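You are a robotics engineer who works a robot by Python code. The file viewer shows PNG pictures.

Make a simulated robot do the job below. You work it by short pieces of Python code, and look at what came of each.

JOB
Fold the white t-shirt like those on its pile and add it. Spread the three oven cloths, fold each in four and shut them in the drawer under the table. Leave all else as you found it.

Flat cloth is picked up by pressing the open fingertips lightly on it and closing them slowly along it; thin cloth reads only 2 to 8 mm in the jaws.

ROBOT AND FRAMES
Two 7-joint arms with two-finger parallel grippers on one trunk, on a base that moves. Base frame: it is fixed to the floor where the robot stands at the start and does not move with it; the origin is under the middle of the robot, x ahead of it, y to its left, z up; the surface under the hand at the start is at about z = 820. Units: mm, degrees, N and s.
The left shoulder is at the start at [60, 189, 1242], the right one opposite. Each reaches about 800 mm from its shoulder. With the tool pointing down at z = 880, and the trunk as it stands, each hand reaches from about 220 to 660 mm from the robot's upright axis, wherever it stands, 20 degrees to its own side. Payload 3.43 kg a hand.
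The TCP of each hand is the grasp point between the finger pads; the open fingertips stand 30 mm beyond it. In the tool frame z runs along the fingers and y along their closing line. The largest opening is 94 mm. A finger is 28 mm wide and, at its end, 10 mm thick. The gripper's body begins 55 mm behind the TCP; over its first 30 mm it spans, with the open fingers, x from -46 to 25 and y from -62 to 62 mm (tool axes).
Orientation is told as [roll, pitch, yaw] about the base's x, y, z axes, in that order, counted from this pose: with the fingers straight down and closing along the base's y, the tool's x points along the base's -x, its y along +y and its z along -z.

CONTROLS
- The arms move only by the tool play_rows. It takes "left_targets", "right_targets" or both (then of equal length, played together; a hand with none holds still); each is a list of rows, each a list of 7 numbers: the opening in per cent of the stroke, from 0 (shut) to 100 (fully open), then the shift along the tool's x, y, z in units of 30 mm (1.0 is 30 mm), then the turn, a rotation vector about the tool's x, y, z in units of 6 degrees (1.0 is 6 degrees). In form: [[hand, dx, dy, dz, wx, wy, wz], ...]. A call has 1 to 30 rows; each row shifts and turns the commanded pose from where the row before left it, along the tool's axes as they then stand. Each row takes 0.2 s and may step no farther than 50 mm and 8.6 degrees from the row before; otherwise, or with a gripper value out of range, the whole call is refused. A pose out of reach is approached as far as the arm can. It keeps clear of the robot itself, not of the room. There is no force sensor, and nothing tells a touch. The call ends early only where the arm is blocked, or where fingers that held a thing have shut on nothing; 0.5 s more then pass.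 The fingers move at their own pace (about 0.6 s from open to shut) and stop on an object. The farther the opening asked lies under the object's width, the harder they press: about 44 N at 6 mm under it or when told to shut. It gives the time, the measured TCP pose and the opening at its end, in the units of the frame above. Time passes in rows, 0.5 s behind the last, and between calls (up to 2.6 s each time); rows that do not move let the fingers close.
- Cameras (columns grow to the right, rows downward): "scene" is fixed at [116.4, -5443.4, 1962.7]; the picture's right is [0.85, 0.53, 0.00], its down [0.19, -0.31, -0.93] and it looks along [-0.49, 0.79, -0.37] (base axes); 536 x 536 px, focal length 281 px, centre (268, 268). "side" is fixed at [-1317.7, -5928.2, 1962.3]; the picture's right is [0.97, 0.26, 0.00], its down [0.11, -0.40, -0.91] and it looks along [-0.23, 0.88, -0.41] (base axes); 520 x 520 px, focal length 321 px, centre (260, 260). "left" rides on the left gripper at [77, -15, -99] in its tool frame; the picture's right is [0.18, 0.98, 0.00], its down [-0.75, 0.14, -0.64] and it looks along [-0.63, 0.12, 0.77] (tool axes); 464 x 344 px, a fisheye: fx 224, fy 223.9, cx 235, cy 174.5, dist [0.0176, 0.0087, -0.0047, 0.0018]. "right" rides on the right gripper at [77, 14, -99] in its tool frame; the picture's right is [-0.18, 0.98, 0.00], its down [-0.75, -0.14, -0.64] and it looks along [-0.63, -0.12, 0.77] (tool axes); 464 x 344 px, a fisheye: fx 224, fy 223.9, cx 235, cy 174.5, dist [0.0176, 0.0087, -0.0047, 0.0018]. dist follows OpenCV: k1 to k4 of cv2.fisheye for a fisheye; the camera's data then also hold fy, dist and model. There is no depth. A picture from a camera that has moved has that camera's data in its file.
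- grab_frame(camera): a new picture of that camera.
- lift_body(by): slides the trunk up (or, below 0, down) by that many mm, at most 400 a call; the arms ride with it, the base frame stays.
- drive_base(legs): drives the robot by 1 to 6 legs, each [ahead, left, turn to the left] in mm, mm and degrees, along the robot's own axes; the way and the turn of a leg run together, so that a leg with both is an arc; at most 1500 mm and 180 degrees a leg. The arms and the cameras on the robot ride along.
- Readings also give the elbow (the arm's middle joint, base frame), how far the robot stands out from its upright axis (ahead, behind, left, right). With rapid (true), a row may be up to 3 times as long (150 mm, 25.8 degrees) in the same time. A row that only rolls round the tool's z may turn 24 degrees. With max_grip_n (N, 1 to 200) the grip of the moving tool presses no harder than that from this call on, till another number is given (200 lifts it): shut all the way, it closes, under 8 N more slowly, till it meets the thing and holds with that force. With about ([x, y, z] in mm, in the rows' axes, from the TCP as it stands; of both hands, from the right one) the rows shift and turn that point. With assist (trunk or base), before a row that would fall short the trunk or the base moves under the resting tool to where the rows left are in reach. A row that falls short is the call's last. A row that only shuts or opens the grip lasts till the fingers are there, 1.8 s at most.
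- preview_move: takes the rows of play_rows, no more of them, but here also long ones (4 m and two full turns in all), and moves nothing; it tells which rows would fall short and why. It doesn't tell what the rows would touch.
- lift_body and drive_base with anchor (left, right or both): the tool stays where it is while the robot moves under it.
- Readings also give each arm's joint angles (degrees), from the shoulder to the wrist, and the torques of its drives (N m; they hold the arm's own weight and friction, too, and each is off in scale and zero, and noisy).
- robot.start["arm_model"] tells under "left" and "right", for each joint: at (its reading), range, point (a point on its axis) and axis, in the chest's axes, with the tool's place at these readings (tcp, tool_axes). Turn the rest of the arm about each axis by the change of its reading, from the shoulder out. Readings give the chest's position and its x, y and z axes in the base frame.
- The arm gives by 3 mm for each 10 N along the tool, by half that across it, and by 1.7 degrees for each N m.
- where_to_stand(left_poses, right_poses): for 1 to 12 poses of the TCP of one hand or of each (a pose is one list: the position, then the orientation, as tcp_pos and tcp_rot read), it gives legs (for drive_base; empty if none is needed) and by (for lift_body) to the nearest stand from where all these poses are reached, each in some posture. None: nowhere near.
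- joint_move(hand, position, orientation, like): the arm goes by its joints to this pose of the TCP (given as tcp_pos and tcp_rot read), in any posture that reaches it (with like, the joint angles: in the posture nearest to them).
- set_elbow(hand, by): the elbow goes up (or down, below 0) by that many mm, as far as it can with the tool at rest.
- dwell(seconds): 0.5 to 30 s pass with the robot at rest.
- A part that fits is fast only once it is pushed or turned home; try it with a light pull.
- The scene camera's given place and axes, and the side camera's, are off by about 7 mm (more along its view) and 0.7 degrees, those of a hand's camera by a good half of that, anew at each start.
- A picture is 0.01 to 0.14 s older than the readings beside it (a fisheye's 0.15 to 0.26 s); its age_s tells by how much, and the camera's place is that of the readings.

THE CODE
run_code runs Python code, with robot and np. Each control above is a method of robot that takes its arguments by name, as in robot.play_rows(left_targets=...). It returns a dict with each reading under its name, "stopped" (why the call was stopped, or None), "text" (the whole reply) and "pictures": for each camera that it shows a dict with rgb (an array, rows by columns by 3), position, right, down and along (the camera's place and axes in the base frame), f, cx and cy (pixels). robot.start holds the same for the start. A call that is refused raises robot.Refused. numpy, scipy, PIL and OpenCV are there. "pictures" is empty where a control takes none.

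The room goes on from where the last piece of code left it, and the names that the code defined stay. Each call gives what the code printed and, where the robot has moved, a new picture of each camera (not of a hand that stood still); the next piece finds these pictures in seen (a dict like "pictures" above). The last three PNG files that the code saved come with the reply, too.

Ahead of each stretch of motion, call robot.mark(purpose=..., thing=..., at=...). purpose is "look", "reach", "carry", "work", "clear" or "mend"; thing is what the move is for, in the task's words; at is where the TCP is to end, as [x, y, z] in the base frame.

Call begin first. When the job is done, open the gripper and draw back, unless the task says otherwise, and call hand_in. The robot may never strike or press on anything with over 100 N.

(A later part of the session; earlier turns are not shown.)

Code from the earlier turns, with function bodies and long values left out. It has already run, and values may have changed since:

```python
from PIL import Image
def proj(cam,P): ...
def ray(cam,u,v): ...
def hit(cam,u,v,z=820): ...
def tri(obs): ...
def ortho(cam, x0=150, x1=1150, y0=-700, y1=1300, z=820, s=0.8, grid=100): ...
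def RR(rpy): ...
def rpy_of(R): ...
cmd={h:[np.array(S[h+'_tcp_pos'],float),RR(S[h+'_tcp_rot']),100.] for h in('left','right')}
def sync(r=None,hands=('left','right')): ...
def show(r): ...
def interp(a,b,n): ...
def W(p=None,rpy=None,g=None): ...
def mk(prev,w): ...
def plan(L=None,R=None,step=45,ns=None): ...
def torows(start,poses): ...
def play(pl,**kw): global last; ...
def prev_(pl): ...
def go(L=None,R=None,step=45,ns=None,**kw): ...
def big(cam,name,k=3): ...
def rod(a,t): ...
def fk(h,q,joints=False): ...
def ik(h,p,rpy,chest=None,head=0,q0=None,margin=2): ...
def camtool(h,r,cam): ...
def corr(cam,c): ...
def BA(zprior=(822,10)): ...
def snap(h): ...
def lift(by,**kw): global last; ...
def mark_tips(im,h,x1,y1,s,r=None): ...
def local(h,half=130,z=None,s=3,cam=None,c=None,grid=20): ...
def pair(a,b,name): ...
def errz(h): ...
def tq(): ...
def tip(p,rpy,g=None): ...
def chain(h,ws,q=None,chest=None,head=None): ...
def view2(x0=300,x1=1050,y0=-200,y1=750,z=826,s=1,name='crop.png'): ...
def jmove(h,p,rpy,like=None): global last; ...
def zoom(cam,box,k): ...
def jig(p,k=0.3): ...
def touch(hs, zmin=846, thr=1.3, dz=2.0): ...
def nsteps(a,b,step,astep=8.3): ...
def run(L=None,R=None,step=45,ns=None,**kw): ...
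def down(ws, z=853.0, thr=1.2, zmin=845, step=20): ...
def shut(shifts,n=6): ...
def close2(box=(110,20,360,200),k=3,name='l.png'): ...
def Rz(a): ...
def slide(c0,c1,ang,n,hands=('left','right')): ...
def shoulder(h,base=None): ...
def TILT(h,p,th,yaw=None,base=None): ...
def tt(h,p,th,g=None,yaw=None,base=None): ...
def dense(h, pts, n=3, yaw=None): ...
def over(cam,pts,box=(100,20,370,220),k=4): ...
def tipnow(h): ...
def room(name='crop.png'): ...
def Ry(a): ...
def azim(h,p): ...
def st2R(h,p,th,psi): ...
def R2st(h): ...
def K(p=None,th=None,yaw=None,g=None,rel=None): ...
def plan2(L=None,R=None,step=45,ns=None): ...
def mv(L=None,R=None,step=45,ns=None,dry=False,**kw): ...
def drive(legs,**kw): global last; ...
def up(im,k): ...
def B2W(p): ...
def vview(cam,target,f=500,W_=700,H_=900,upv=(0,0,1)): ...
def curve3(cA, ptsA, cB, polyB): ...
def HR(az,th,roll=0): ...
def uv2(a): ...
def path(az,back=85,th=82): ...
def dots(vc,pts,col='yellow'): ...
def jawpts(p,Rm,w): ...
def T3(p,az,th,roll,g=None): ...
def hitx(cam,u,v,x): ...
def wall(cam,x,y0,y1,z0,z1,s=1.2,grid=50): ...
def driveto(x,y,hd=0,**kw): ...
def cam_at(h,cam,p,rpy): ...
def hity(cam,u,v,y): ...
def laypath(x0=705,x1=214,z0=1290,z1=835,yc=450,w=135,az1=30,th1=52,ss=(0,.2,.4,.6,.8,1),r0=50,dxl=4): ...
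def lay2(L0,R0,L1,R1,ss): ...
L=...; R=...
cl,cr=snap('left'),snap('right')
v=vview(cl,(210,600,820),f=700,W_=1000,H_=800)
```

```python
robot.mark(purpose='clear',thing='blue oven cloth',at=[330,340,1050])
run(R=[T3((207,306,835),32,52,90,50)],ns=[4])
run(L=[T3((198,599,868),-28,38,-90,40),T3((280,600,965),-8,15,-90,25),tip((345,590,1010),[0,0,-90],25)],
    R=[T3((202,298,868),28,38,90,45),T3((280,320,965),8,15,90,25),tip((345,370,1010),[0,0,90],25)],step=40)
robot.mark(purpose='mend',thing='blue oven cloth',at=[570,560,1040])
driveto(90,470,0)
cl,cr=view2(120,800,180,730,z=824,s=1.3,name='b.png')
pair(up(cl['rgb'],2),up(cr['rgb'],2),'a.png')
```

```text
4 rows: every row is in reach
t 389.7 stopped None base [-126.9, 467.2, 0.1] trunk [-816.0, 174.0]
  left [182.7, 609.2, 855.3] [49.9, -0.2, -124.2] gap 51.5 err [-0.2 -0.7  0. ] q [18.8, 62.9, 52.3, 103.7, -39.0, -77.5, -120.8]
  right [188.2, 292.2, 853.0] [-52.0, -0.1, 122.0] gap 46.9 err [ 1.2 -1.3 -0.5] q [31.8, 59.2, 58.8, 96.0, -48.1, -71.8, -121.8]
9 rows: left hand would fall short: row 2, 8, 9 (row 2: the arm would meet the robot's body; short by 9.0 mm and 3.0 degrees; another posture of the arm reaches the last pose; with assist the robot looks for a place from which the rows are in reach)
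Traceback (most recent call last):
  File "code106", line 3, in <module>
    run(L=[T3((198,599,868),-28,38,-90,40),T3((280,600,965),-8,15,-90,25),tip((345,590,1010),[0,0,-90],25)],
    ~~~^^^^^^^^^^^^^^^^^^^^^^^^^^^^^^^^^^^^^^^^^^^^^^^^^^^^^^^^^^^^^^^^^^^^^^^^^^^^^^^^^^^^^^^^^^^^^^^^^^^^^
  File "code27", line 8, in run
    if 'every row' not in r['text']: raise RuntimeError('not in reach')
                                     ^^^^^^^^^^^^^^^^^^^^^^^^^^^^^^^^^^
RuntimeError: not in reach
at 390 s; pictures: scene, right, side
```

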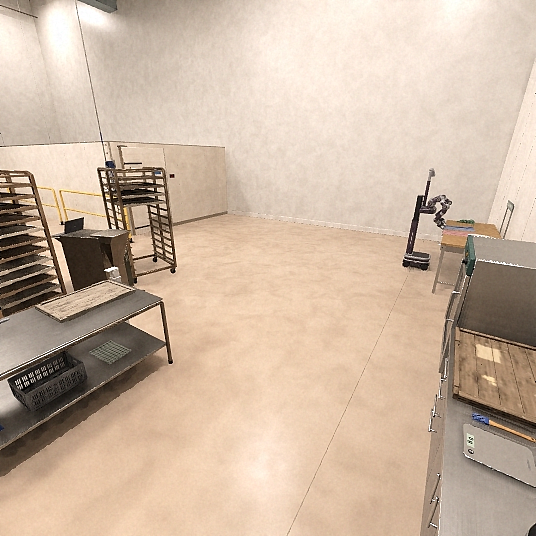

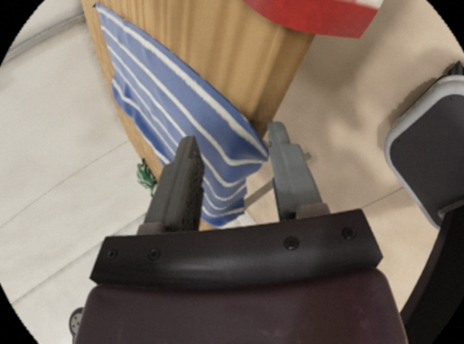

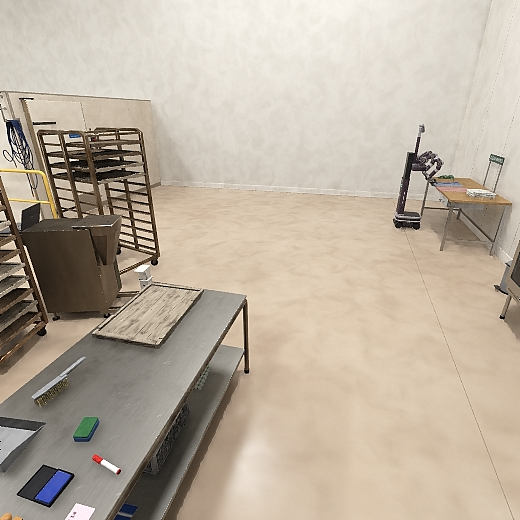

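```python
L=[T3((204,604,852),-28,36,-90,45),T3((235,604,900),-18,24,-90,35),T3((295,600,970),-6,10,-90,25),tip((345,590,1010),[0,0,-90],25)]
R=[T3((198,284,850),28,38,90,50),T3((230,285,900),18,24,90,35),T3((295,325,970),6,10,90,25),tip((345,370,1010),[0,0,90],25)]
run(L=L,R=R,step=40)
robot.mark(purpose='mend',thing='blue oven cloth',at=[570,560,1040])
driveto(90,470,0)
cl,cr=view2(120,800,180,730,z=824,s=1.3,name='b.png')
pair(up(cl['rgb'],2),up(cr['rgb'],2),'a.png')
```

```text
11 rows: every row is in reach
t 392.4 stopped None base [-126.9, 467.2, 0.1] trunk [-816.0, 174.0]
  left [345.6, 590.8, 1040.1] [-0.3, -0.3, -90.1] gap 23.5 err [0.6 0.8 0.1] q [-9.2, 37.3, 10.2, 98.5, 0.5, 34.1, -81.5]
  right [346.1, 370.6, 1038.8] [-0.1, 0.1, 90.1] gap 23.4 err [ 1.1  0.6 -1.2] q [-12.4, 38.5, 8.9, 98.5, -0.3, 33.9, -77.2]
t 394.7 stopped None base [79.1, 467.8, -0.1] trunk [-816.0, 174.0]
  left [553.1, 590.4, 1040.2] [-0.1, -0.3, -90.4] gap 23.5 err [0. 0. 0.] q [-9.2, 37.2, 10.2, 98.7, 0.5, 33.8, -81.6]
  right [552.6, 369.9, 1039.1] [-0.1, 0.1, 89.8] gap 23.4 err [0. 0. 0.] q [-12.4, 38.5, 8.9, 98.5, -0.2, 34.0, -77.3]
at 395 s; pictures: scene, right, left, side, b.png, a.png
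```

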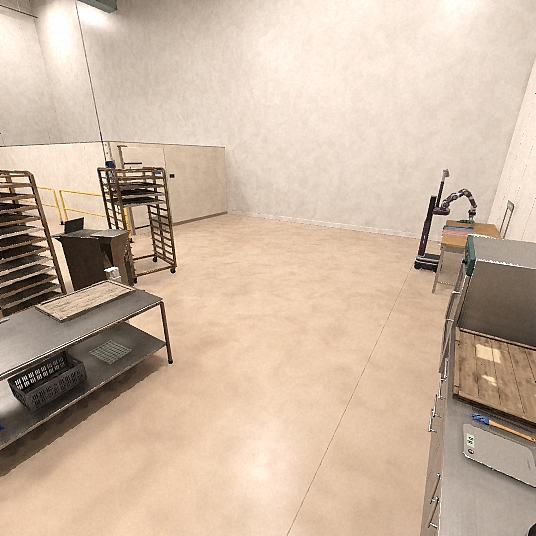

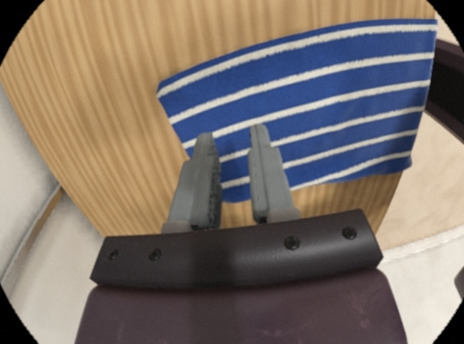

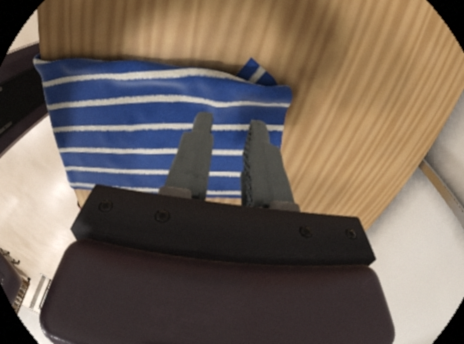

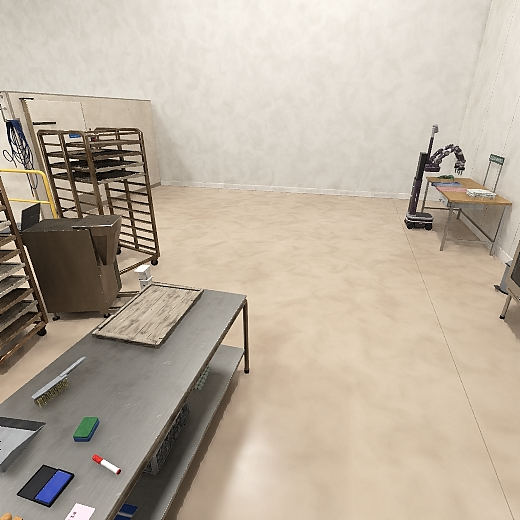

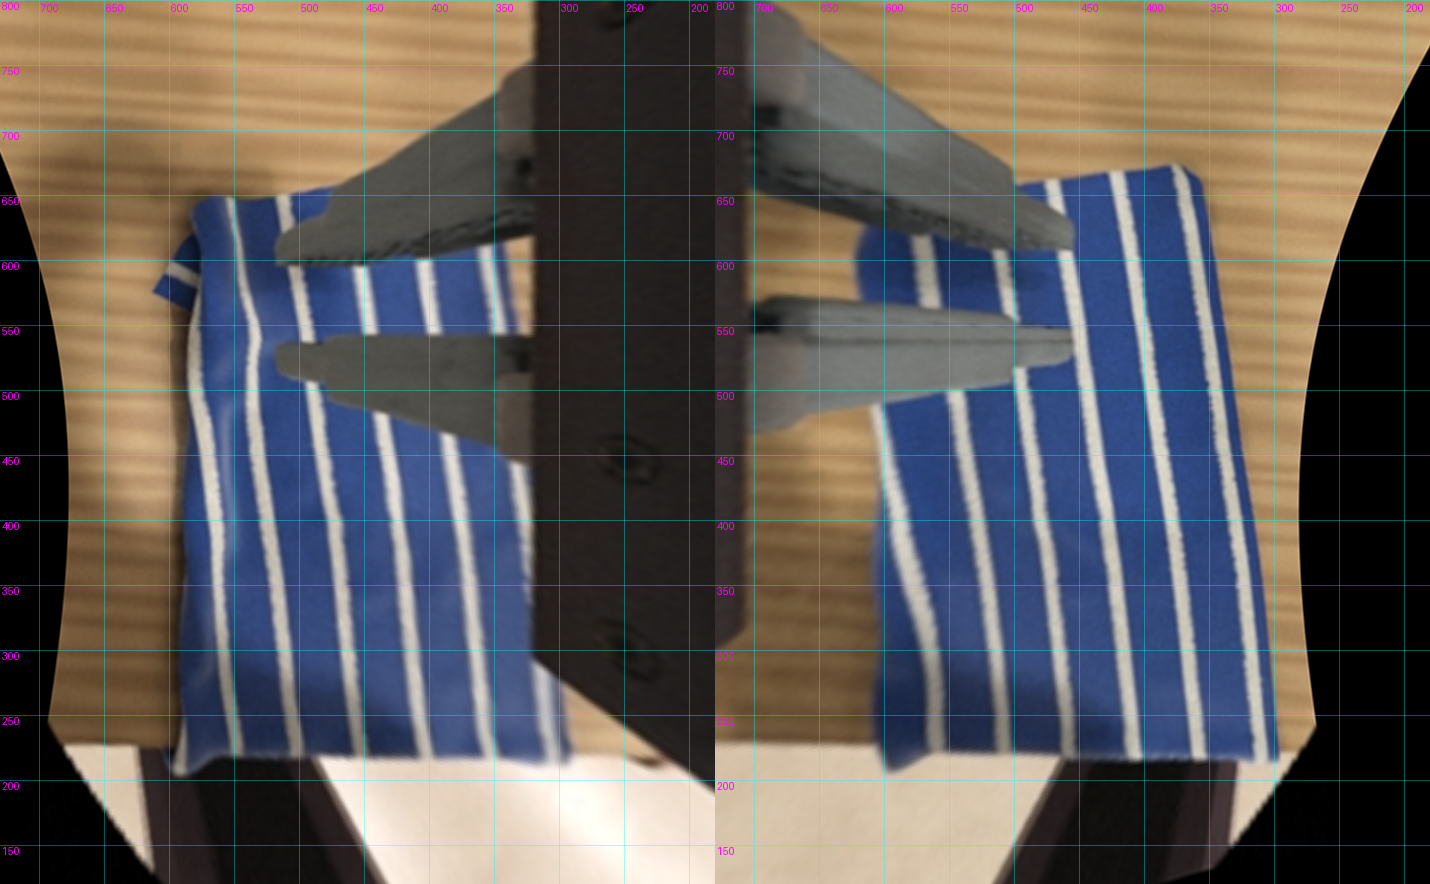

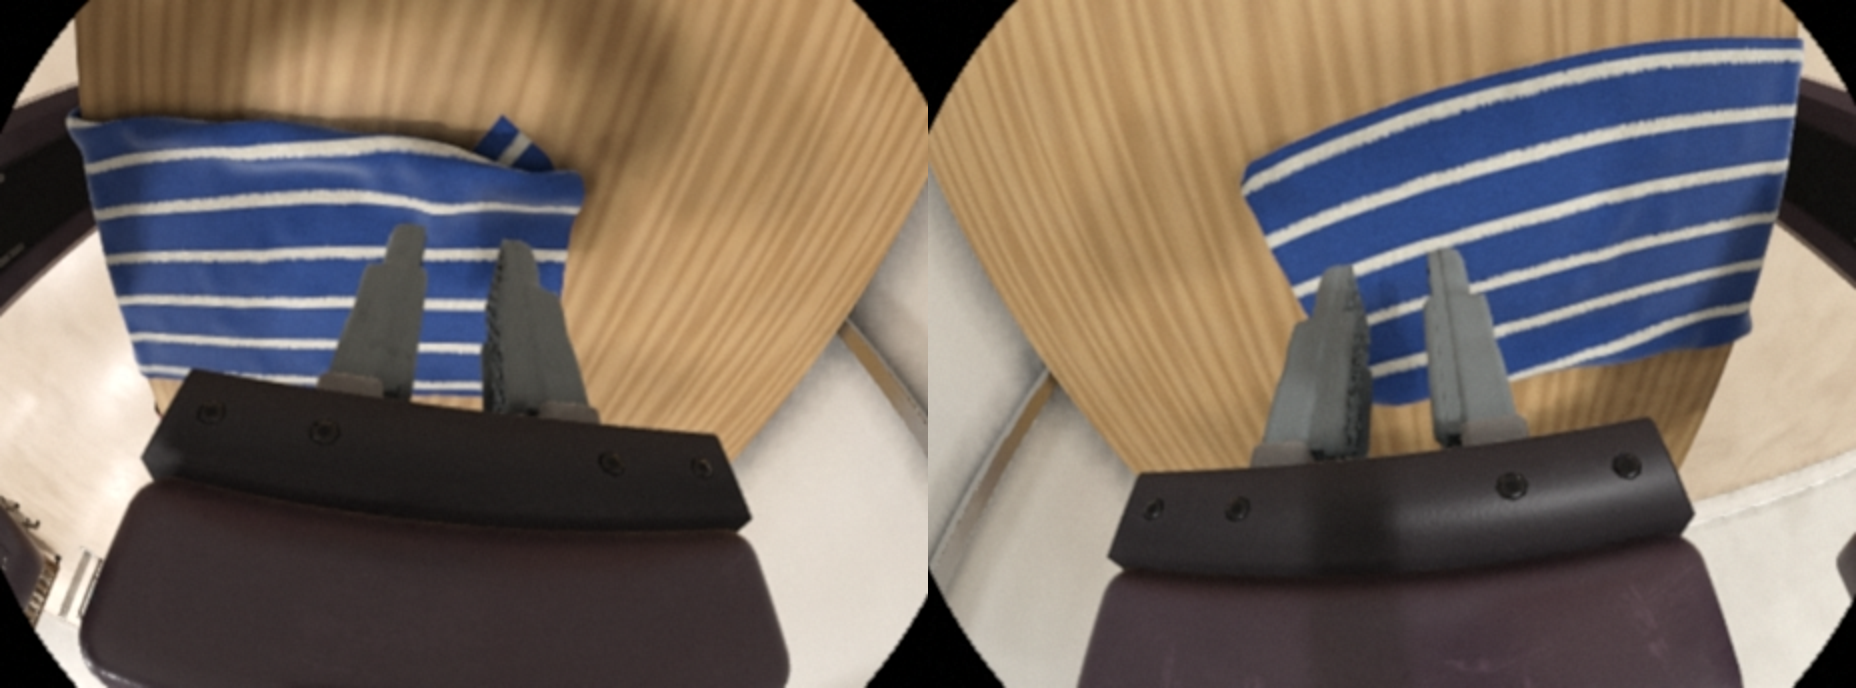

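```python
robot.mark(purpose='mend',thing='blue oven cloth',at=[579,601,853])
mv(L=[K((579,603,880),0,yaw=15,g=0)],R=[K((635,395,880),0,yaw=97,g=22)],step=40)
cl,cr=snap('left'),snap('right')
pair(local('left',half=100,z=824,s=4,cam=cl),local('right',half=100,z=824,s=4,cam=cr),'a.png')
```

```text
13 rows: every row is in reach
t 397.8 stopped None base [79.0, 467.8, -0.1] trunk [-816.0, 174.0]
  left [579.9, 603.2, 910.0] [0.1, 0.3, 15.2] gap 0.0 err [0.9 0.2 0. ] q [-7.1, 57.3, 14.1, 83.5, 0.1, 25.2, 22.4]
  right [635.2, 394.5, 910.0] [0.1, -0.2, 96.9] gap 20.4 err [ 0.2 -0.5  0. ] q [-13.0, 69.5, 5.1, 67.2, 0.3, 38.1, -84.3]
at 398 s; pictures: scene, right, left, side, a.png
```

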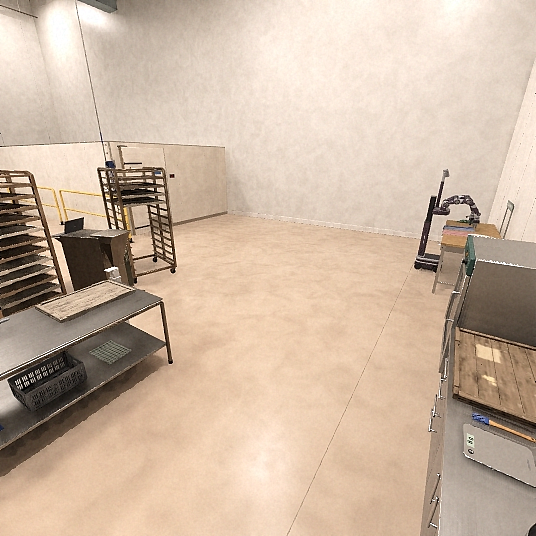

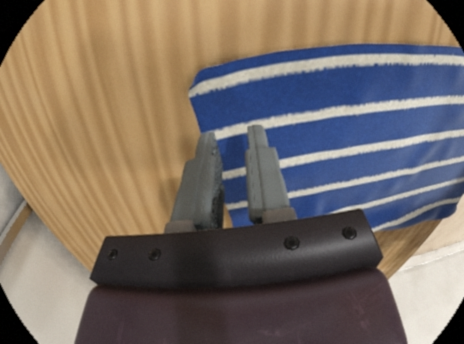

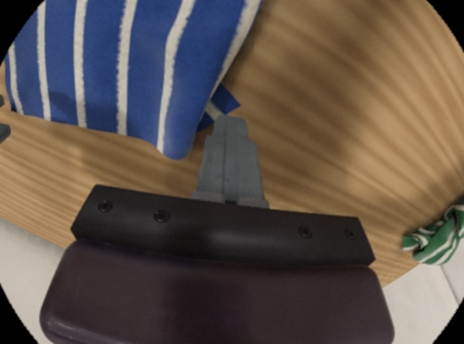

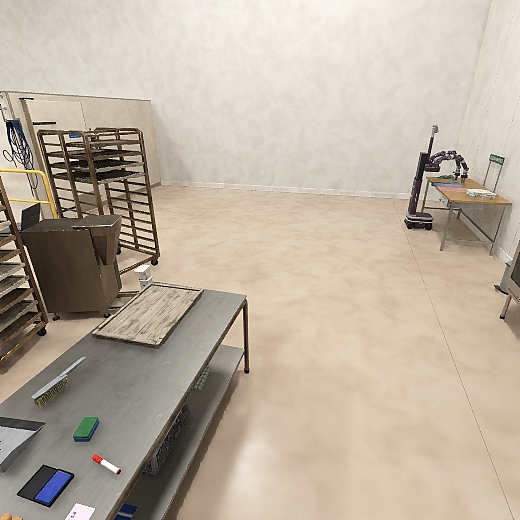

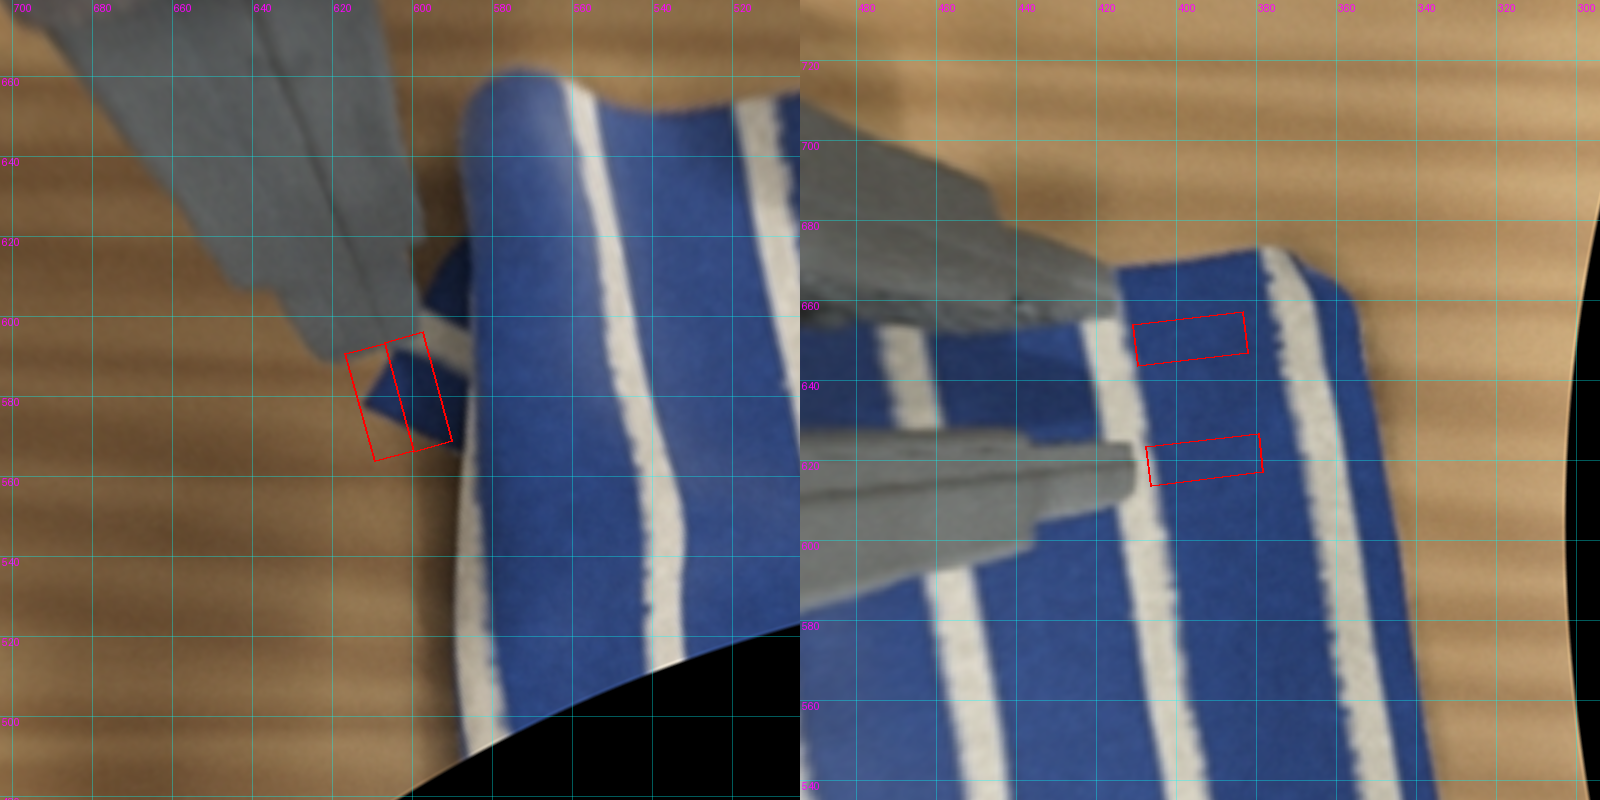

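```python
down({'left':((581,601),[0,0,15],0),'right':((635,395),[0,0,97],22)},z=851.5,thr=2.0)
z=cmd['left'][0][2]
go(L=[W((583,635,z),[0,0,2]),W((600,665,z),[0,0,-18]),W((625,679,z),[0,0,-38])],step=12)
cl,cr=view2(120,800,250,760,z=824,s=1.3,name='b.png')
pair(up(cl['rgb'],2),up(cr['rgb'],2),'a.png');room()
```

```text
t 399.4 stopped None base [79.0, 467.8, -0.1] trunk [-816.0, 174.0]
  left [580.9, 600.8, 854.5] [0.0, 0.1, 15.0] gap 0.0 err [-0.1 -0.2  3. ] q [-7.4, 66.8, 14.5, 76.0, 0.2, 22.8, 22.3]
  right [635.9, 395.3, 856.7] [-0.5, -0.1, 96.9] gap 20.4 err [0.9 0.3 5.2] q [-13.0, 78.7, 5.0, 59.6, 0.1, 36.2, -84.0]
t 401.5 stopped None base [79.0, 467.8, -0.1] trunk [-816.0, 174.0]
  left [624.8, 678.6, 854.6] [-0.2, 0.2, -37.9] gap 0.0 err [-0.2 -0.4  3.1] q [2.5, 73.6, 9.9, 64.9, 0.0, 31.9, -40.3]
  right [636.0, 395.3, 856.7] [-0.5, -0.1, 96.9] gap 20.4 err [1.  0.3 5.2] q [-13.1, 78.7, 4.9, 59.6, 0.1, 36.2, -84.0]
at 402 s; pictures: scene, right, left, side, b.png, a.png, crop.png
```

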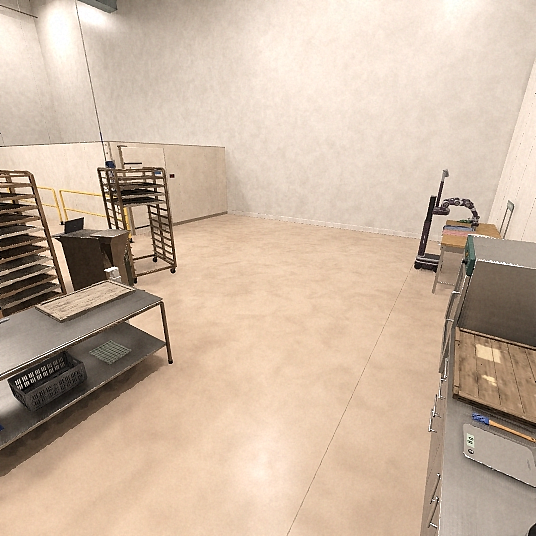

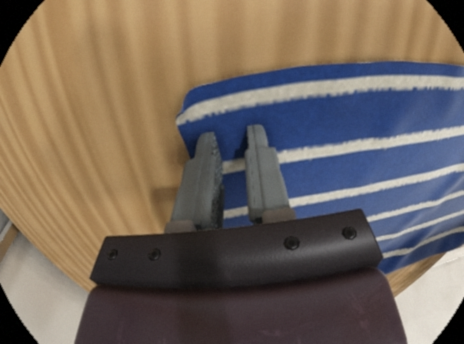

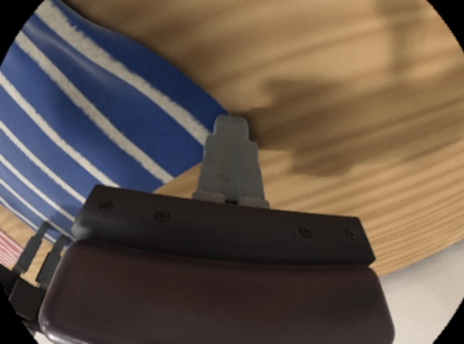

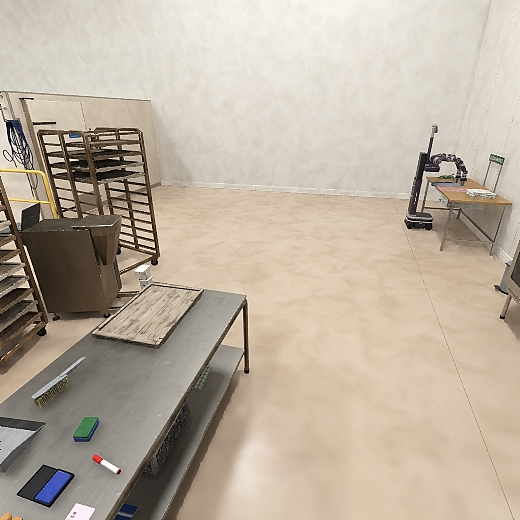

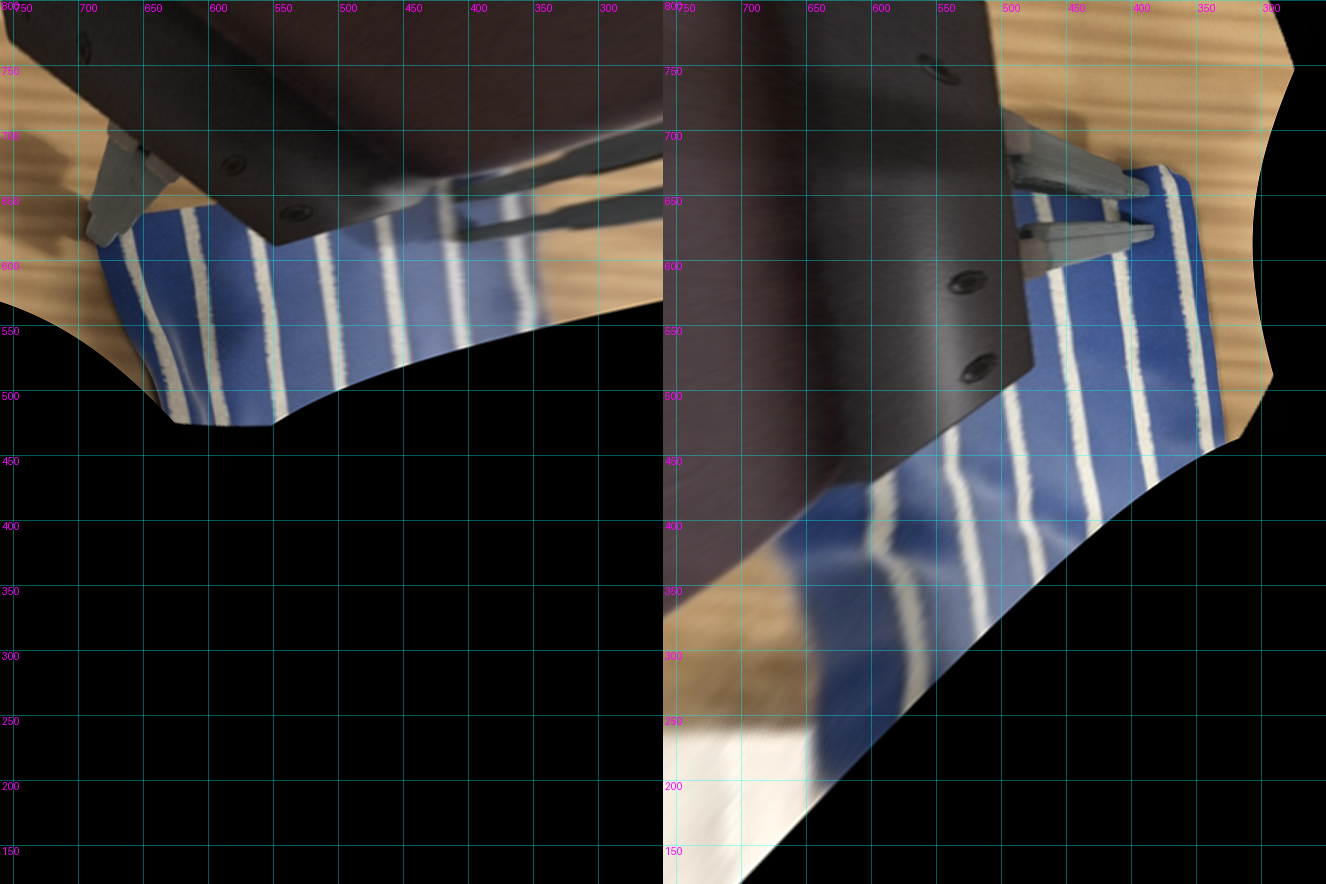

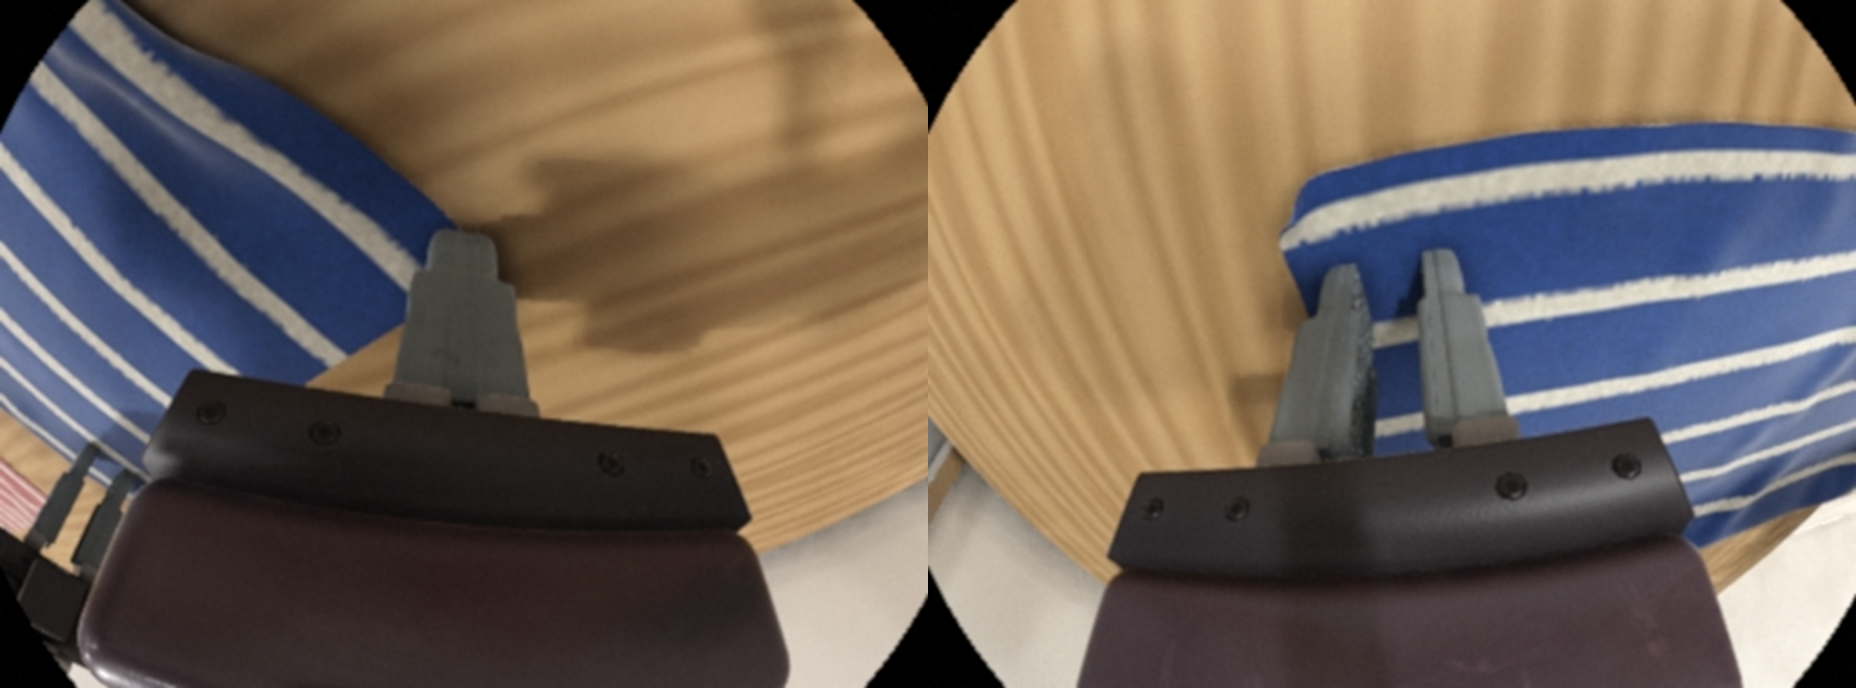

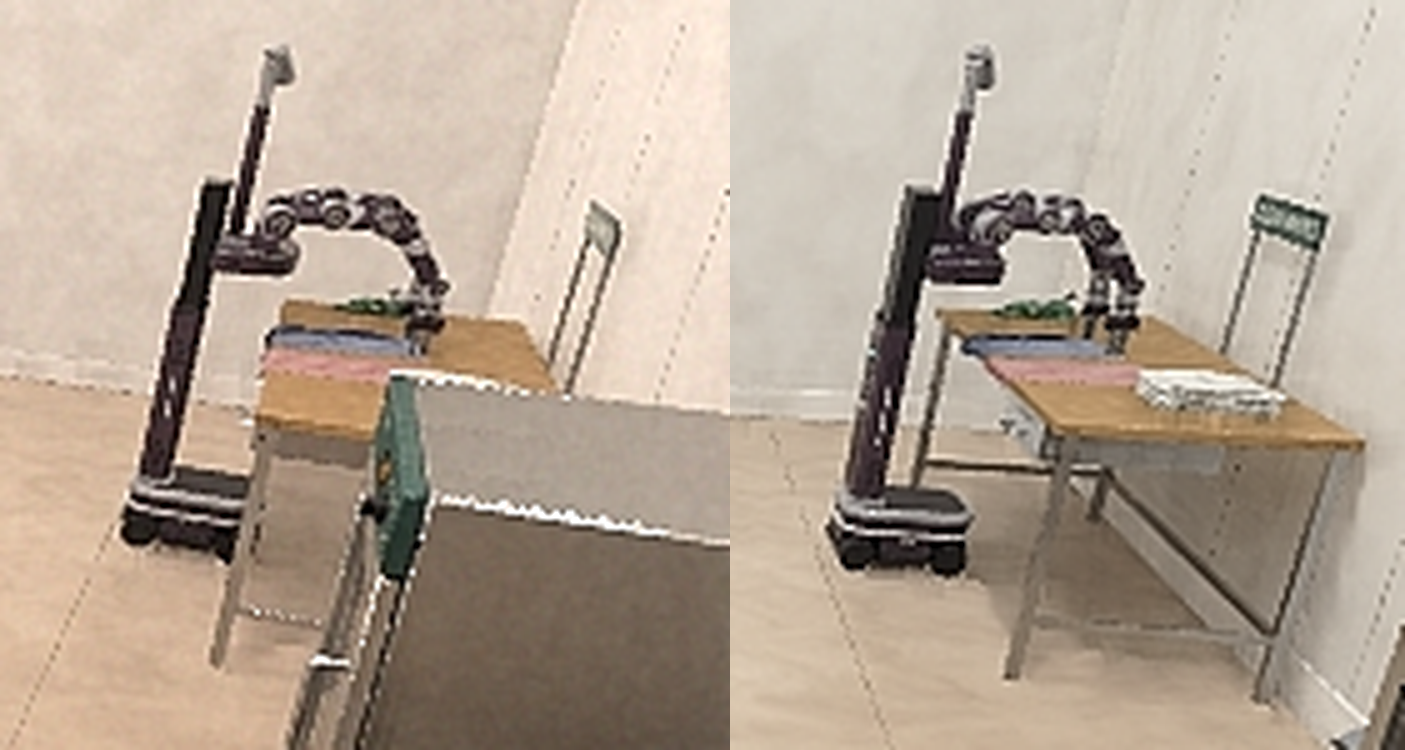

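```python
robot.mark(purpose='work',thing='blue oven cloth',at=[638,316,853])
pl=slide(np.array([653,520.]),np.array([672,436.]),-8.5,10);prev_(pl);play(pl)
robot.mark(purpose='clear',thing='blue oven cloth',at=[500,620,1000])
mv(L=[K(tipnow('left')+[-2,0,30],0),K((470,615,960),0,yaw=-90,g=0)],R=[K(tipnow('right')+[-2,0,30],0),K((470,370,960),0,yaw=90,g=22)],step=[20,45])
cl,cr=view2(120,800,200,720,z=824,s=1.3,name='b.png')
pair(up(cl['rgb'],2),up(cr['rgb'],2),'a.png')
```

```text
10 rows: every row is in reach
t 404.0 stopped None base [79.0, 467.8, -0.1] trunk [-816.0, 174.0]
  left [668.3, 598.0, 855.1] [-0.1, 0.2, -46.3] gap 0.0 err [0.5 0.6 3.6] q [-6.5, 84.8, 2.4, 48.7, -0.2, 44.2, -39.6]
  right [637.0, 316.6, 856.3] [-0.6, 0.0, 88.4] gap 20.5 err [1.3 1.6 4.8] q [-4.2, 75.9, 7.2, 63.0, -0.1, 33.3, -84.2]
8 rows: every row is in reach
t 407.1 stopped None base [79.0, 467.8, -0.1] trunk [-816.0, 174.0]
  left [469.3, 615.3, 990.8] [0.2, -0.1, -89.8] gap 0.0 err [-0.7  0.3  0.8] q [-7.4, 31.1, 21.9, 112.9, 0.1, 13.9, -82.4]
  right [469.5, 370.5, 991.9] [0.2, -0.1, 89.8] gap 20.4 err [-0.5  0.5  1.9] q [-15.3, 30.7, 23.7, 109.1, 0.4, 16.5, -75.0]
at 407 s; pictures: scene, right, left, side, b.png, a.png
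```

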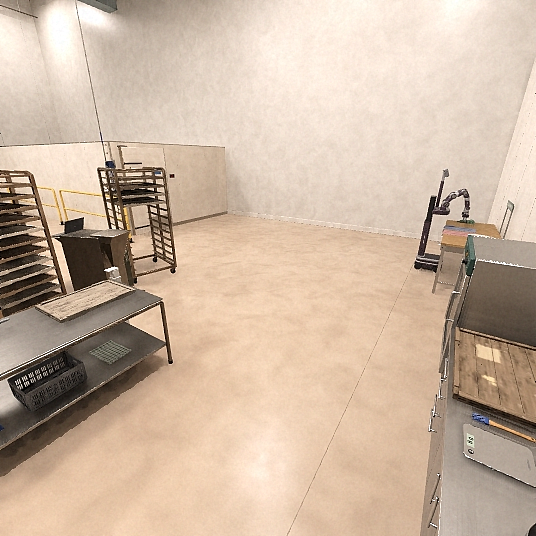

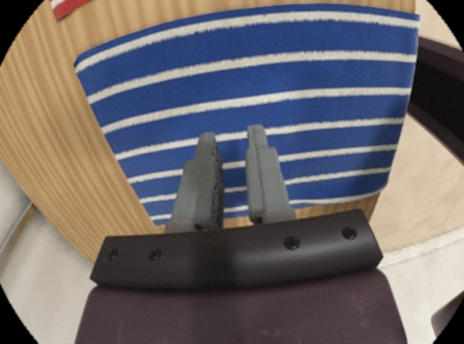

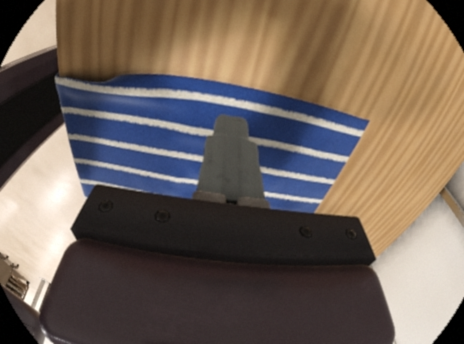

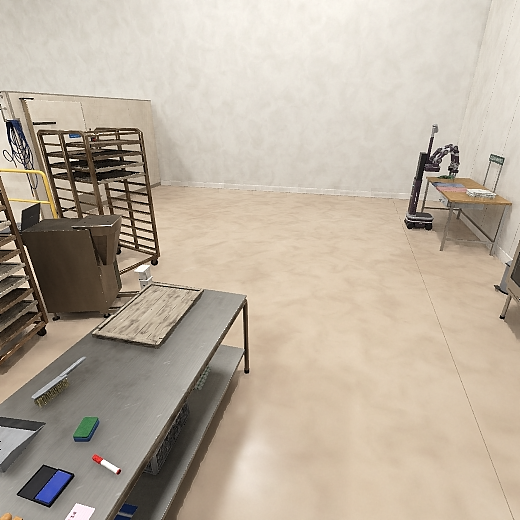

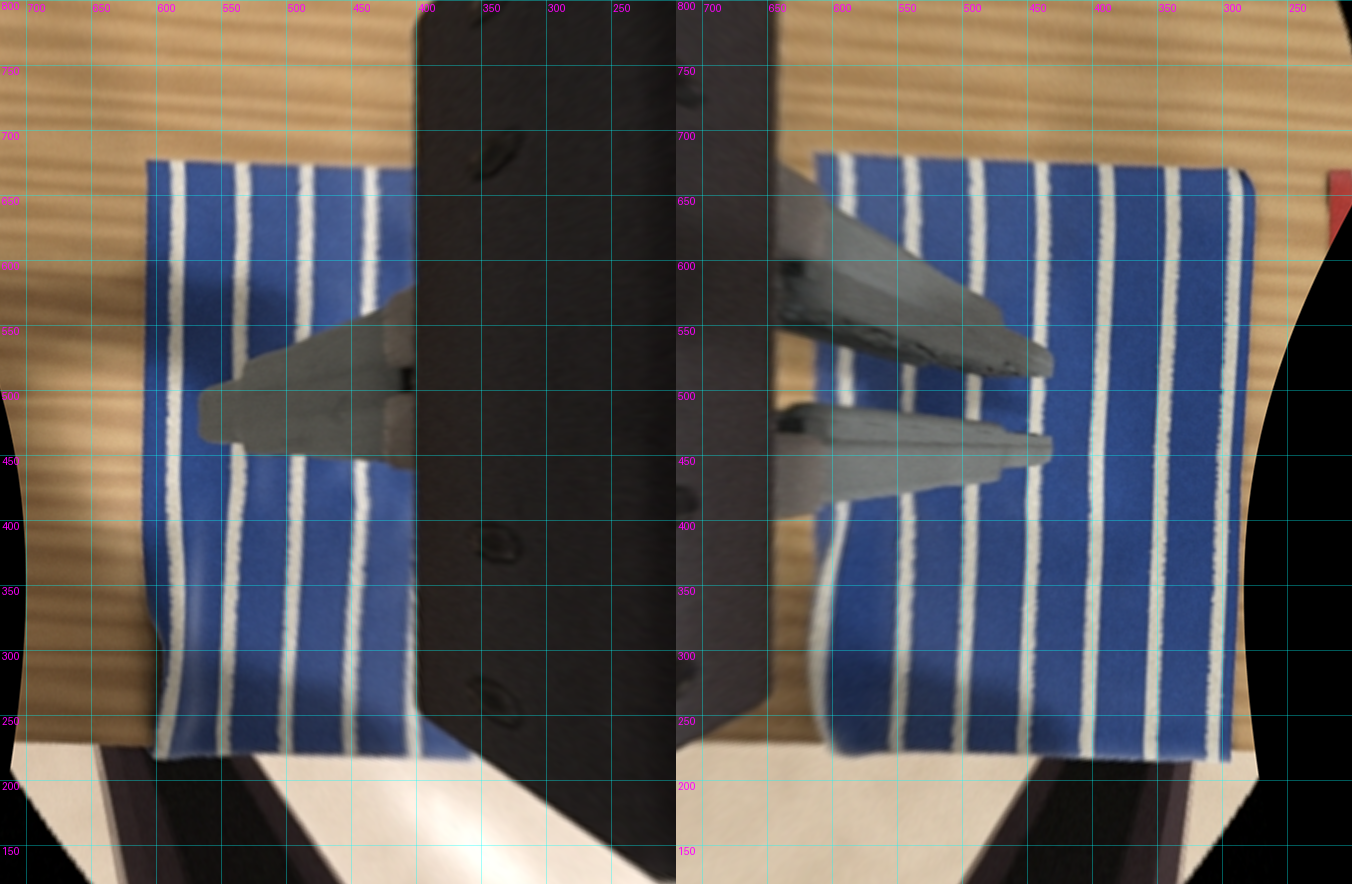

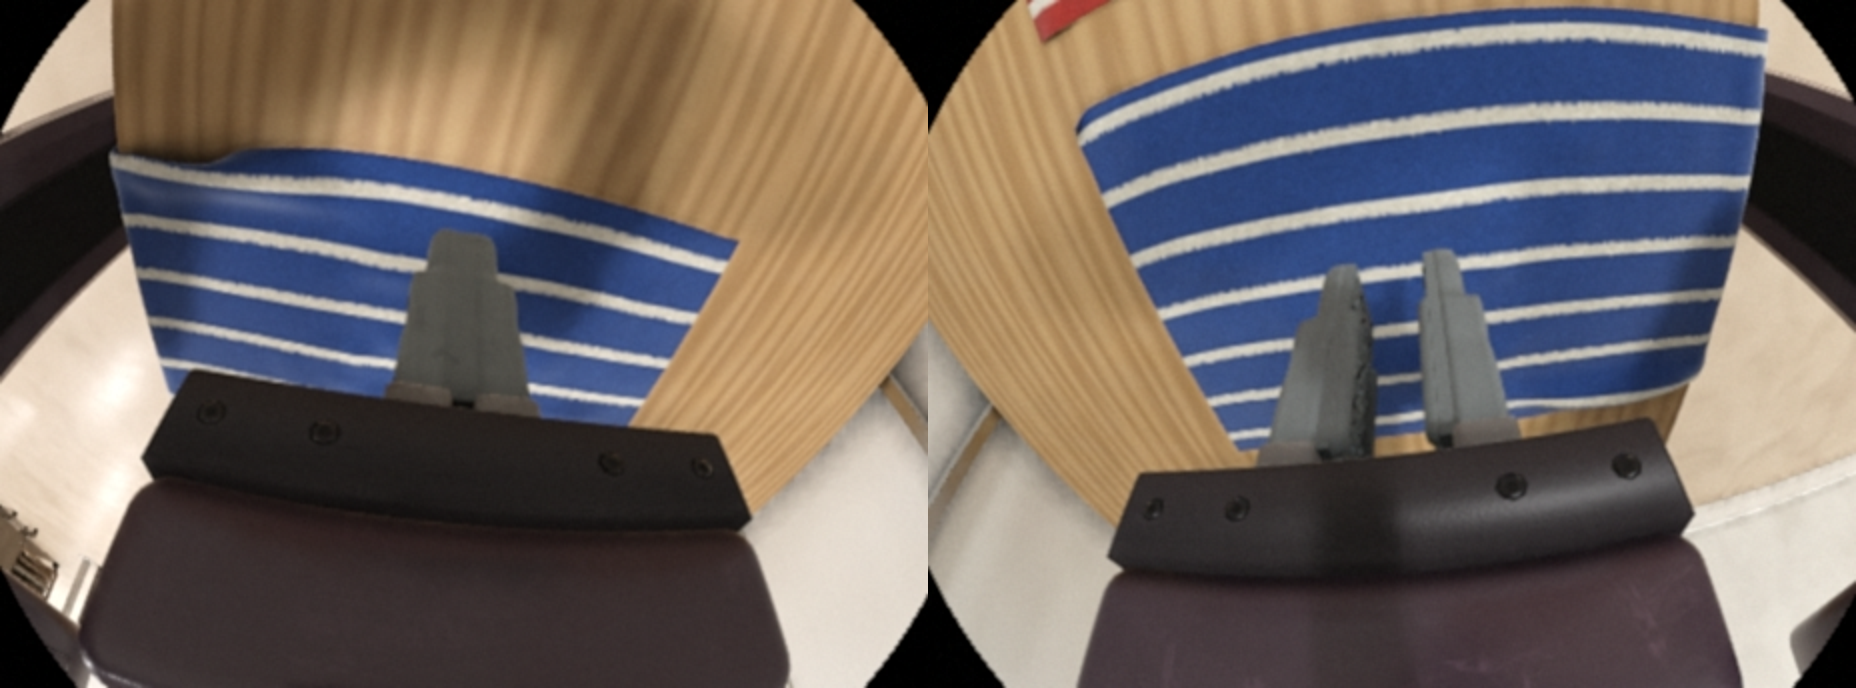

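```python
robot.mark(purpose='mend',thing='blue oven cloth',at=[335,597,853])
ws={'left':((336,598),[0,0,-90],0),'right':((350,400),[0,0,90],22)}
prev_(plan(L=[W((336,598,851),[0,0,-90])],R=[W((350,400,851),[0,0,90])]))
down(ws,z=851.5,thr=1.8,step=40)
go(L=[W(cmd['left'][0]+[-2,14,0])],ns=[3])
cl,cr=snap('left'),snap('right')
pair(local('left',half=140,z=824,s=3,cam=cl),up(cl['rgb'],2),'a.png')
```

```text
5 rows: every row is in reach
t 409.1 stopped None base [79.0, 467.8, -0.1] trunk [-816.0, 174.0]
  left [334.3, 597.9, 853.0] [0.1, 0.0, -89.8] gap 0.0 err [-1.7 -0.1  1.5] q [-17.5, 50.9, 35.6, 118.3, 0.2, -24.8, -72.4]
  right [349.2, 400.6, 853.6] [0.1, -0.3, 89.8] gap 20.5 err [-0.8  0.6  2.1] q [-29.6, 48.6, 36.0, 111.2, -1.0, -16.0, -59.3]
t 409.9 stopped None base [79.0, 467.8, -0.1] trunk [-816.0, 174.0]
  left [334.6, 597.9, 852.5] [0.1, 0.0, -89.8] gap 0.0 err [-1.4 -0.1  3.5] q [-17.4, 51.0, 35.5, 118.0, 0.2, -24.7, -72.5]
  right [349.0, 400.9, 853.4] [-0.1, -0.3, 89.8] gap 20.5 err [-1.   0.9  4.4] q [-29.8, 48.7, 36.1, 111.1, -0.6, -16.1, -59.5]
t 411.0 stopped None base [79.0, 467.8, -0.1] trunk [-816.0, 174.0]
  left [333.1, 610.7, 852.8] [0.2, -0.2, -89.9] gap 0.0 err [-0.9 -1.3  3.8] q [-13.7, 50.9, 36.3, 118.6, -0.3, -26.0, -75.8]
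  right [349.1, 400.9, 853.4] [-0.1, -0.4, 89.8] gap 20.4 err [-0.9  0.9  4.4] q [-29.7, 48.6, 36.1, 111.1, -0.9, -16.1, -59.2]
at 411 s; pictures: scene, right, left, side, a.png
```

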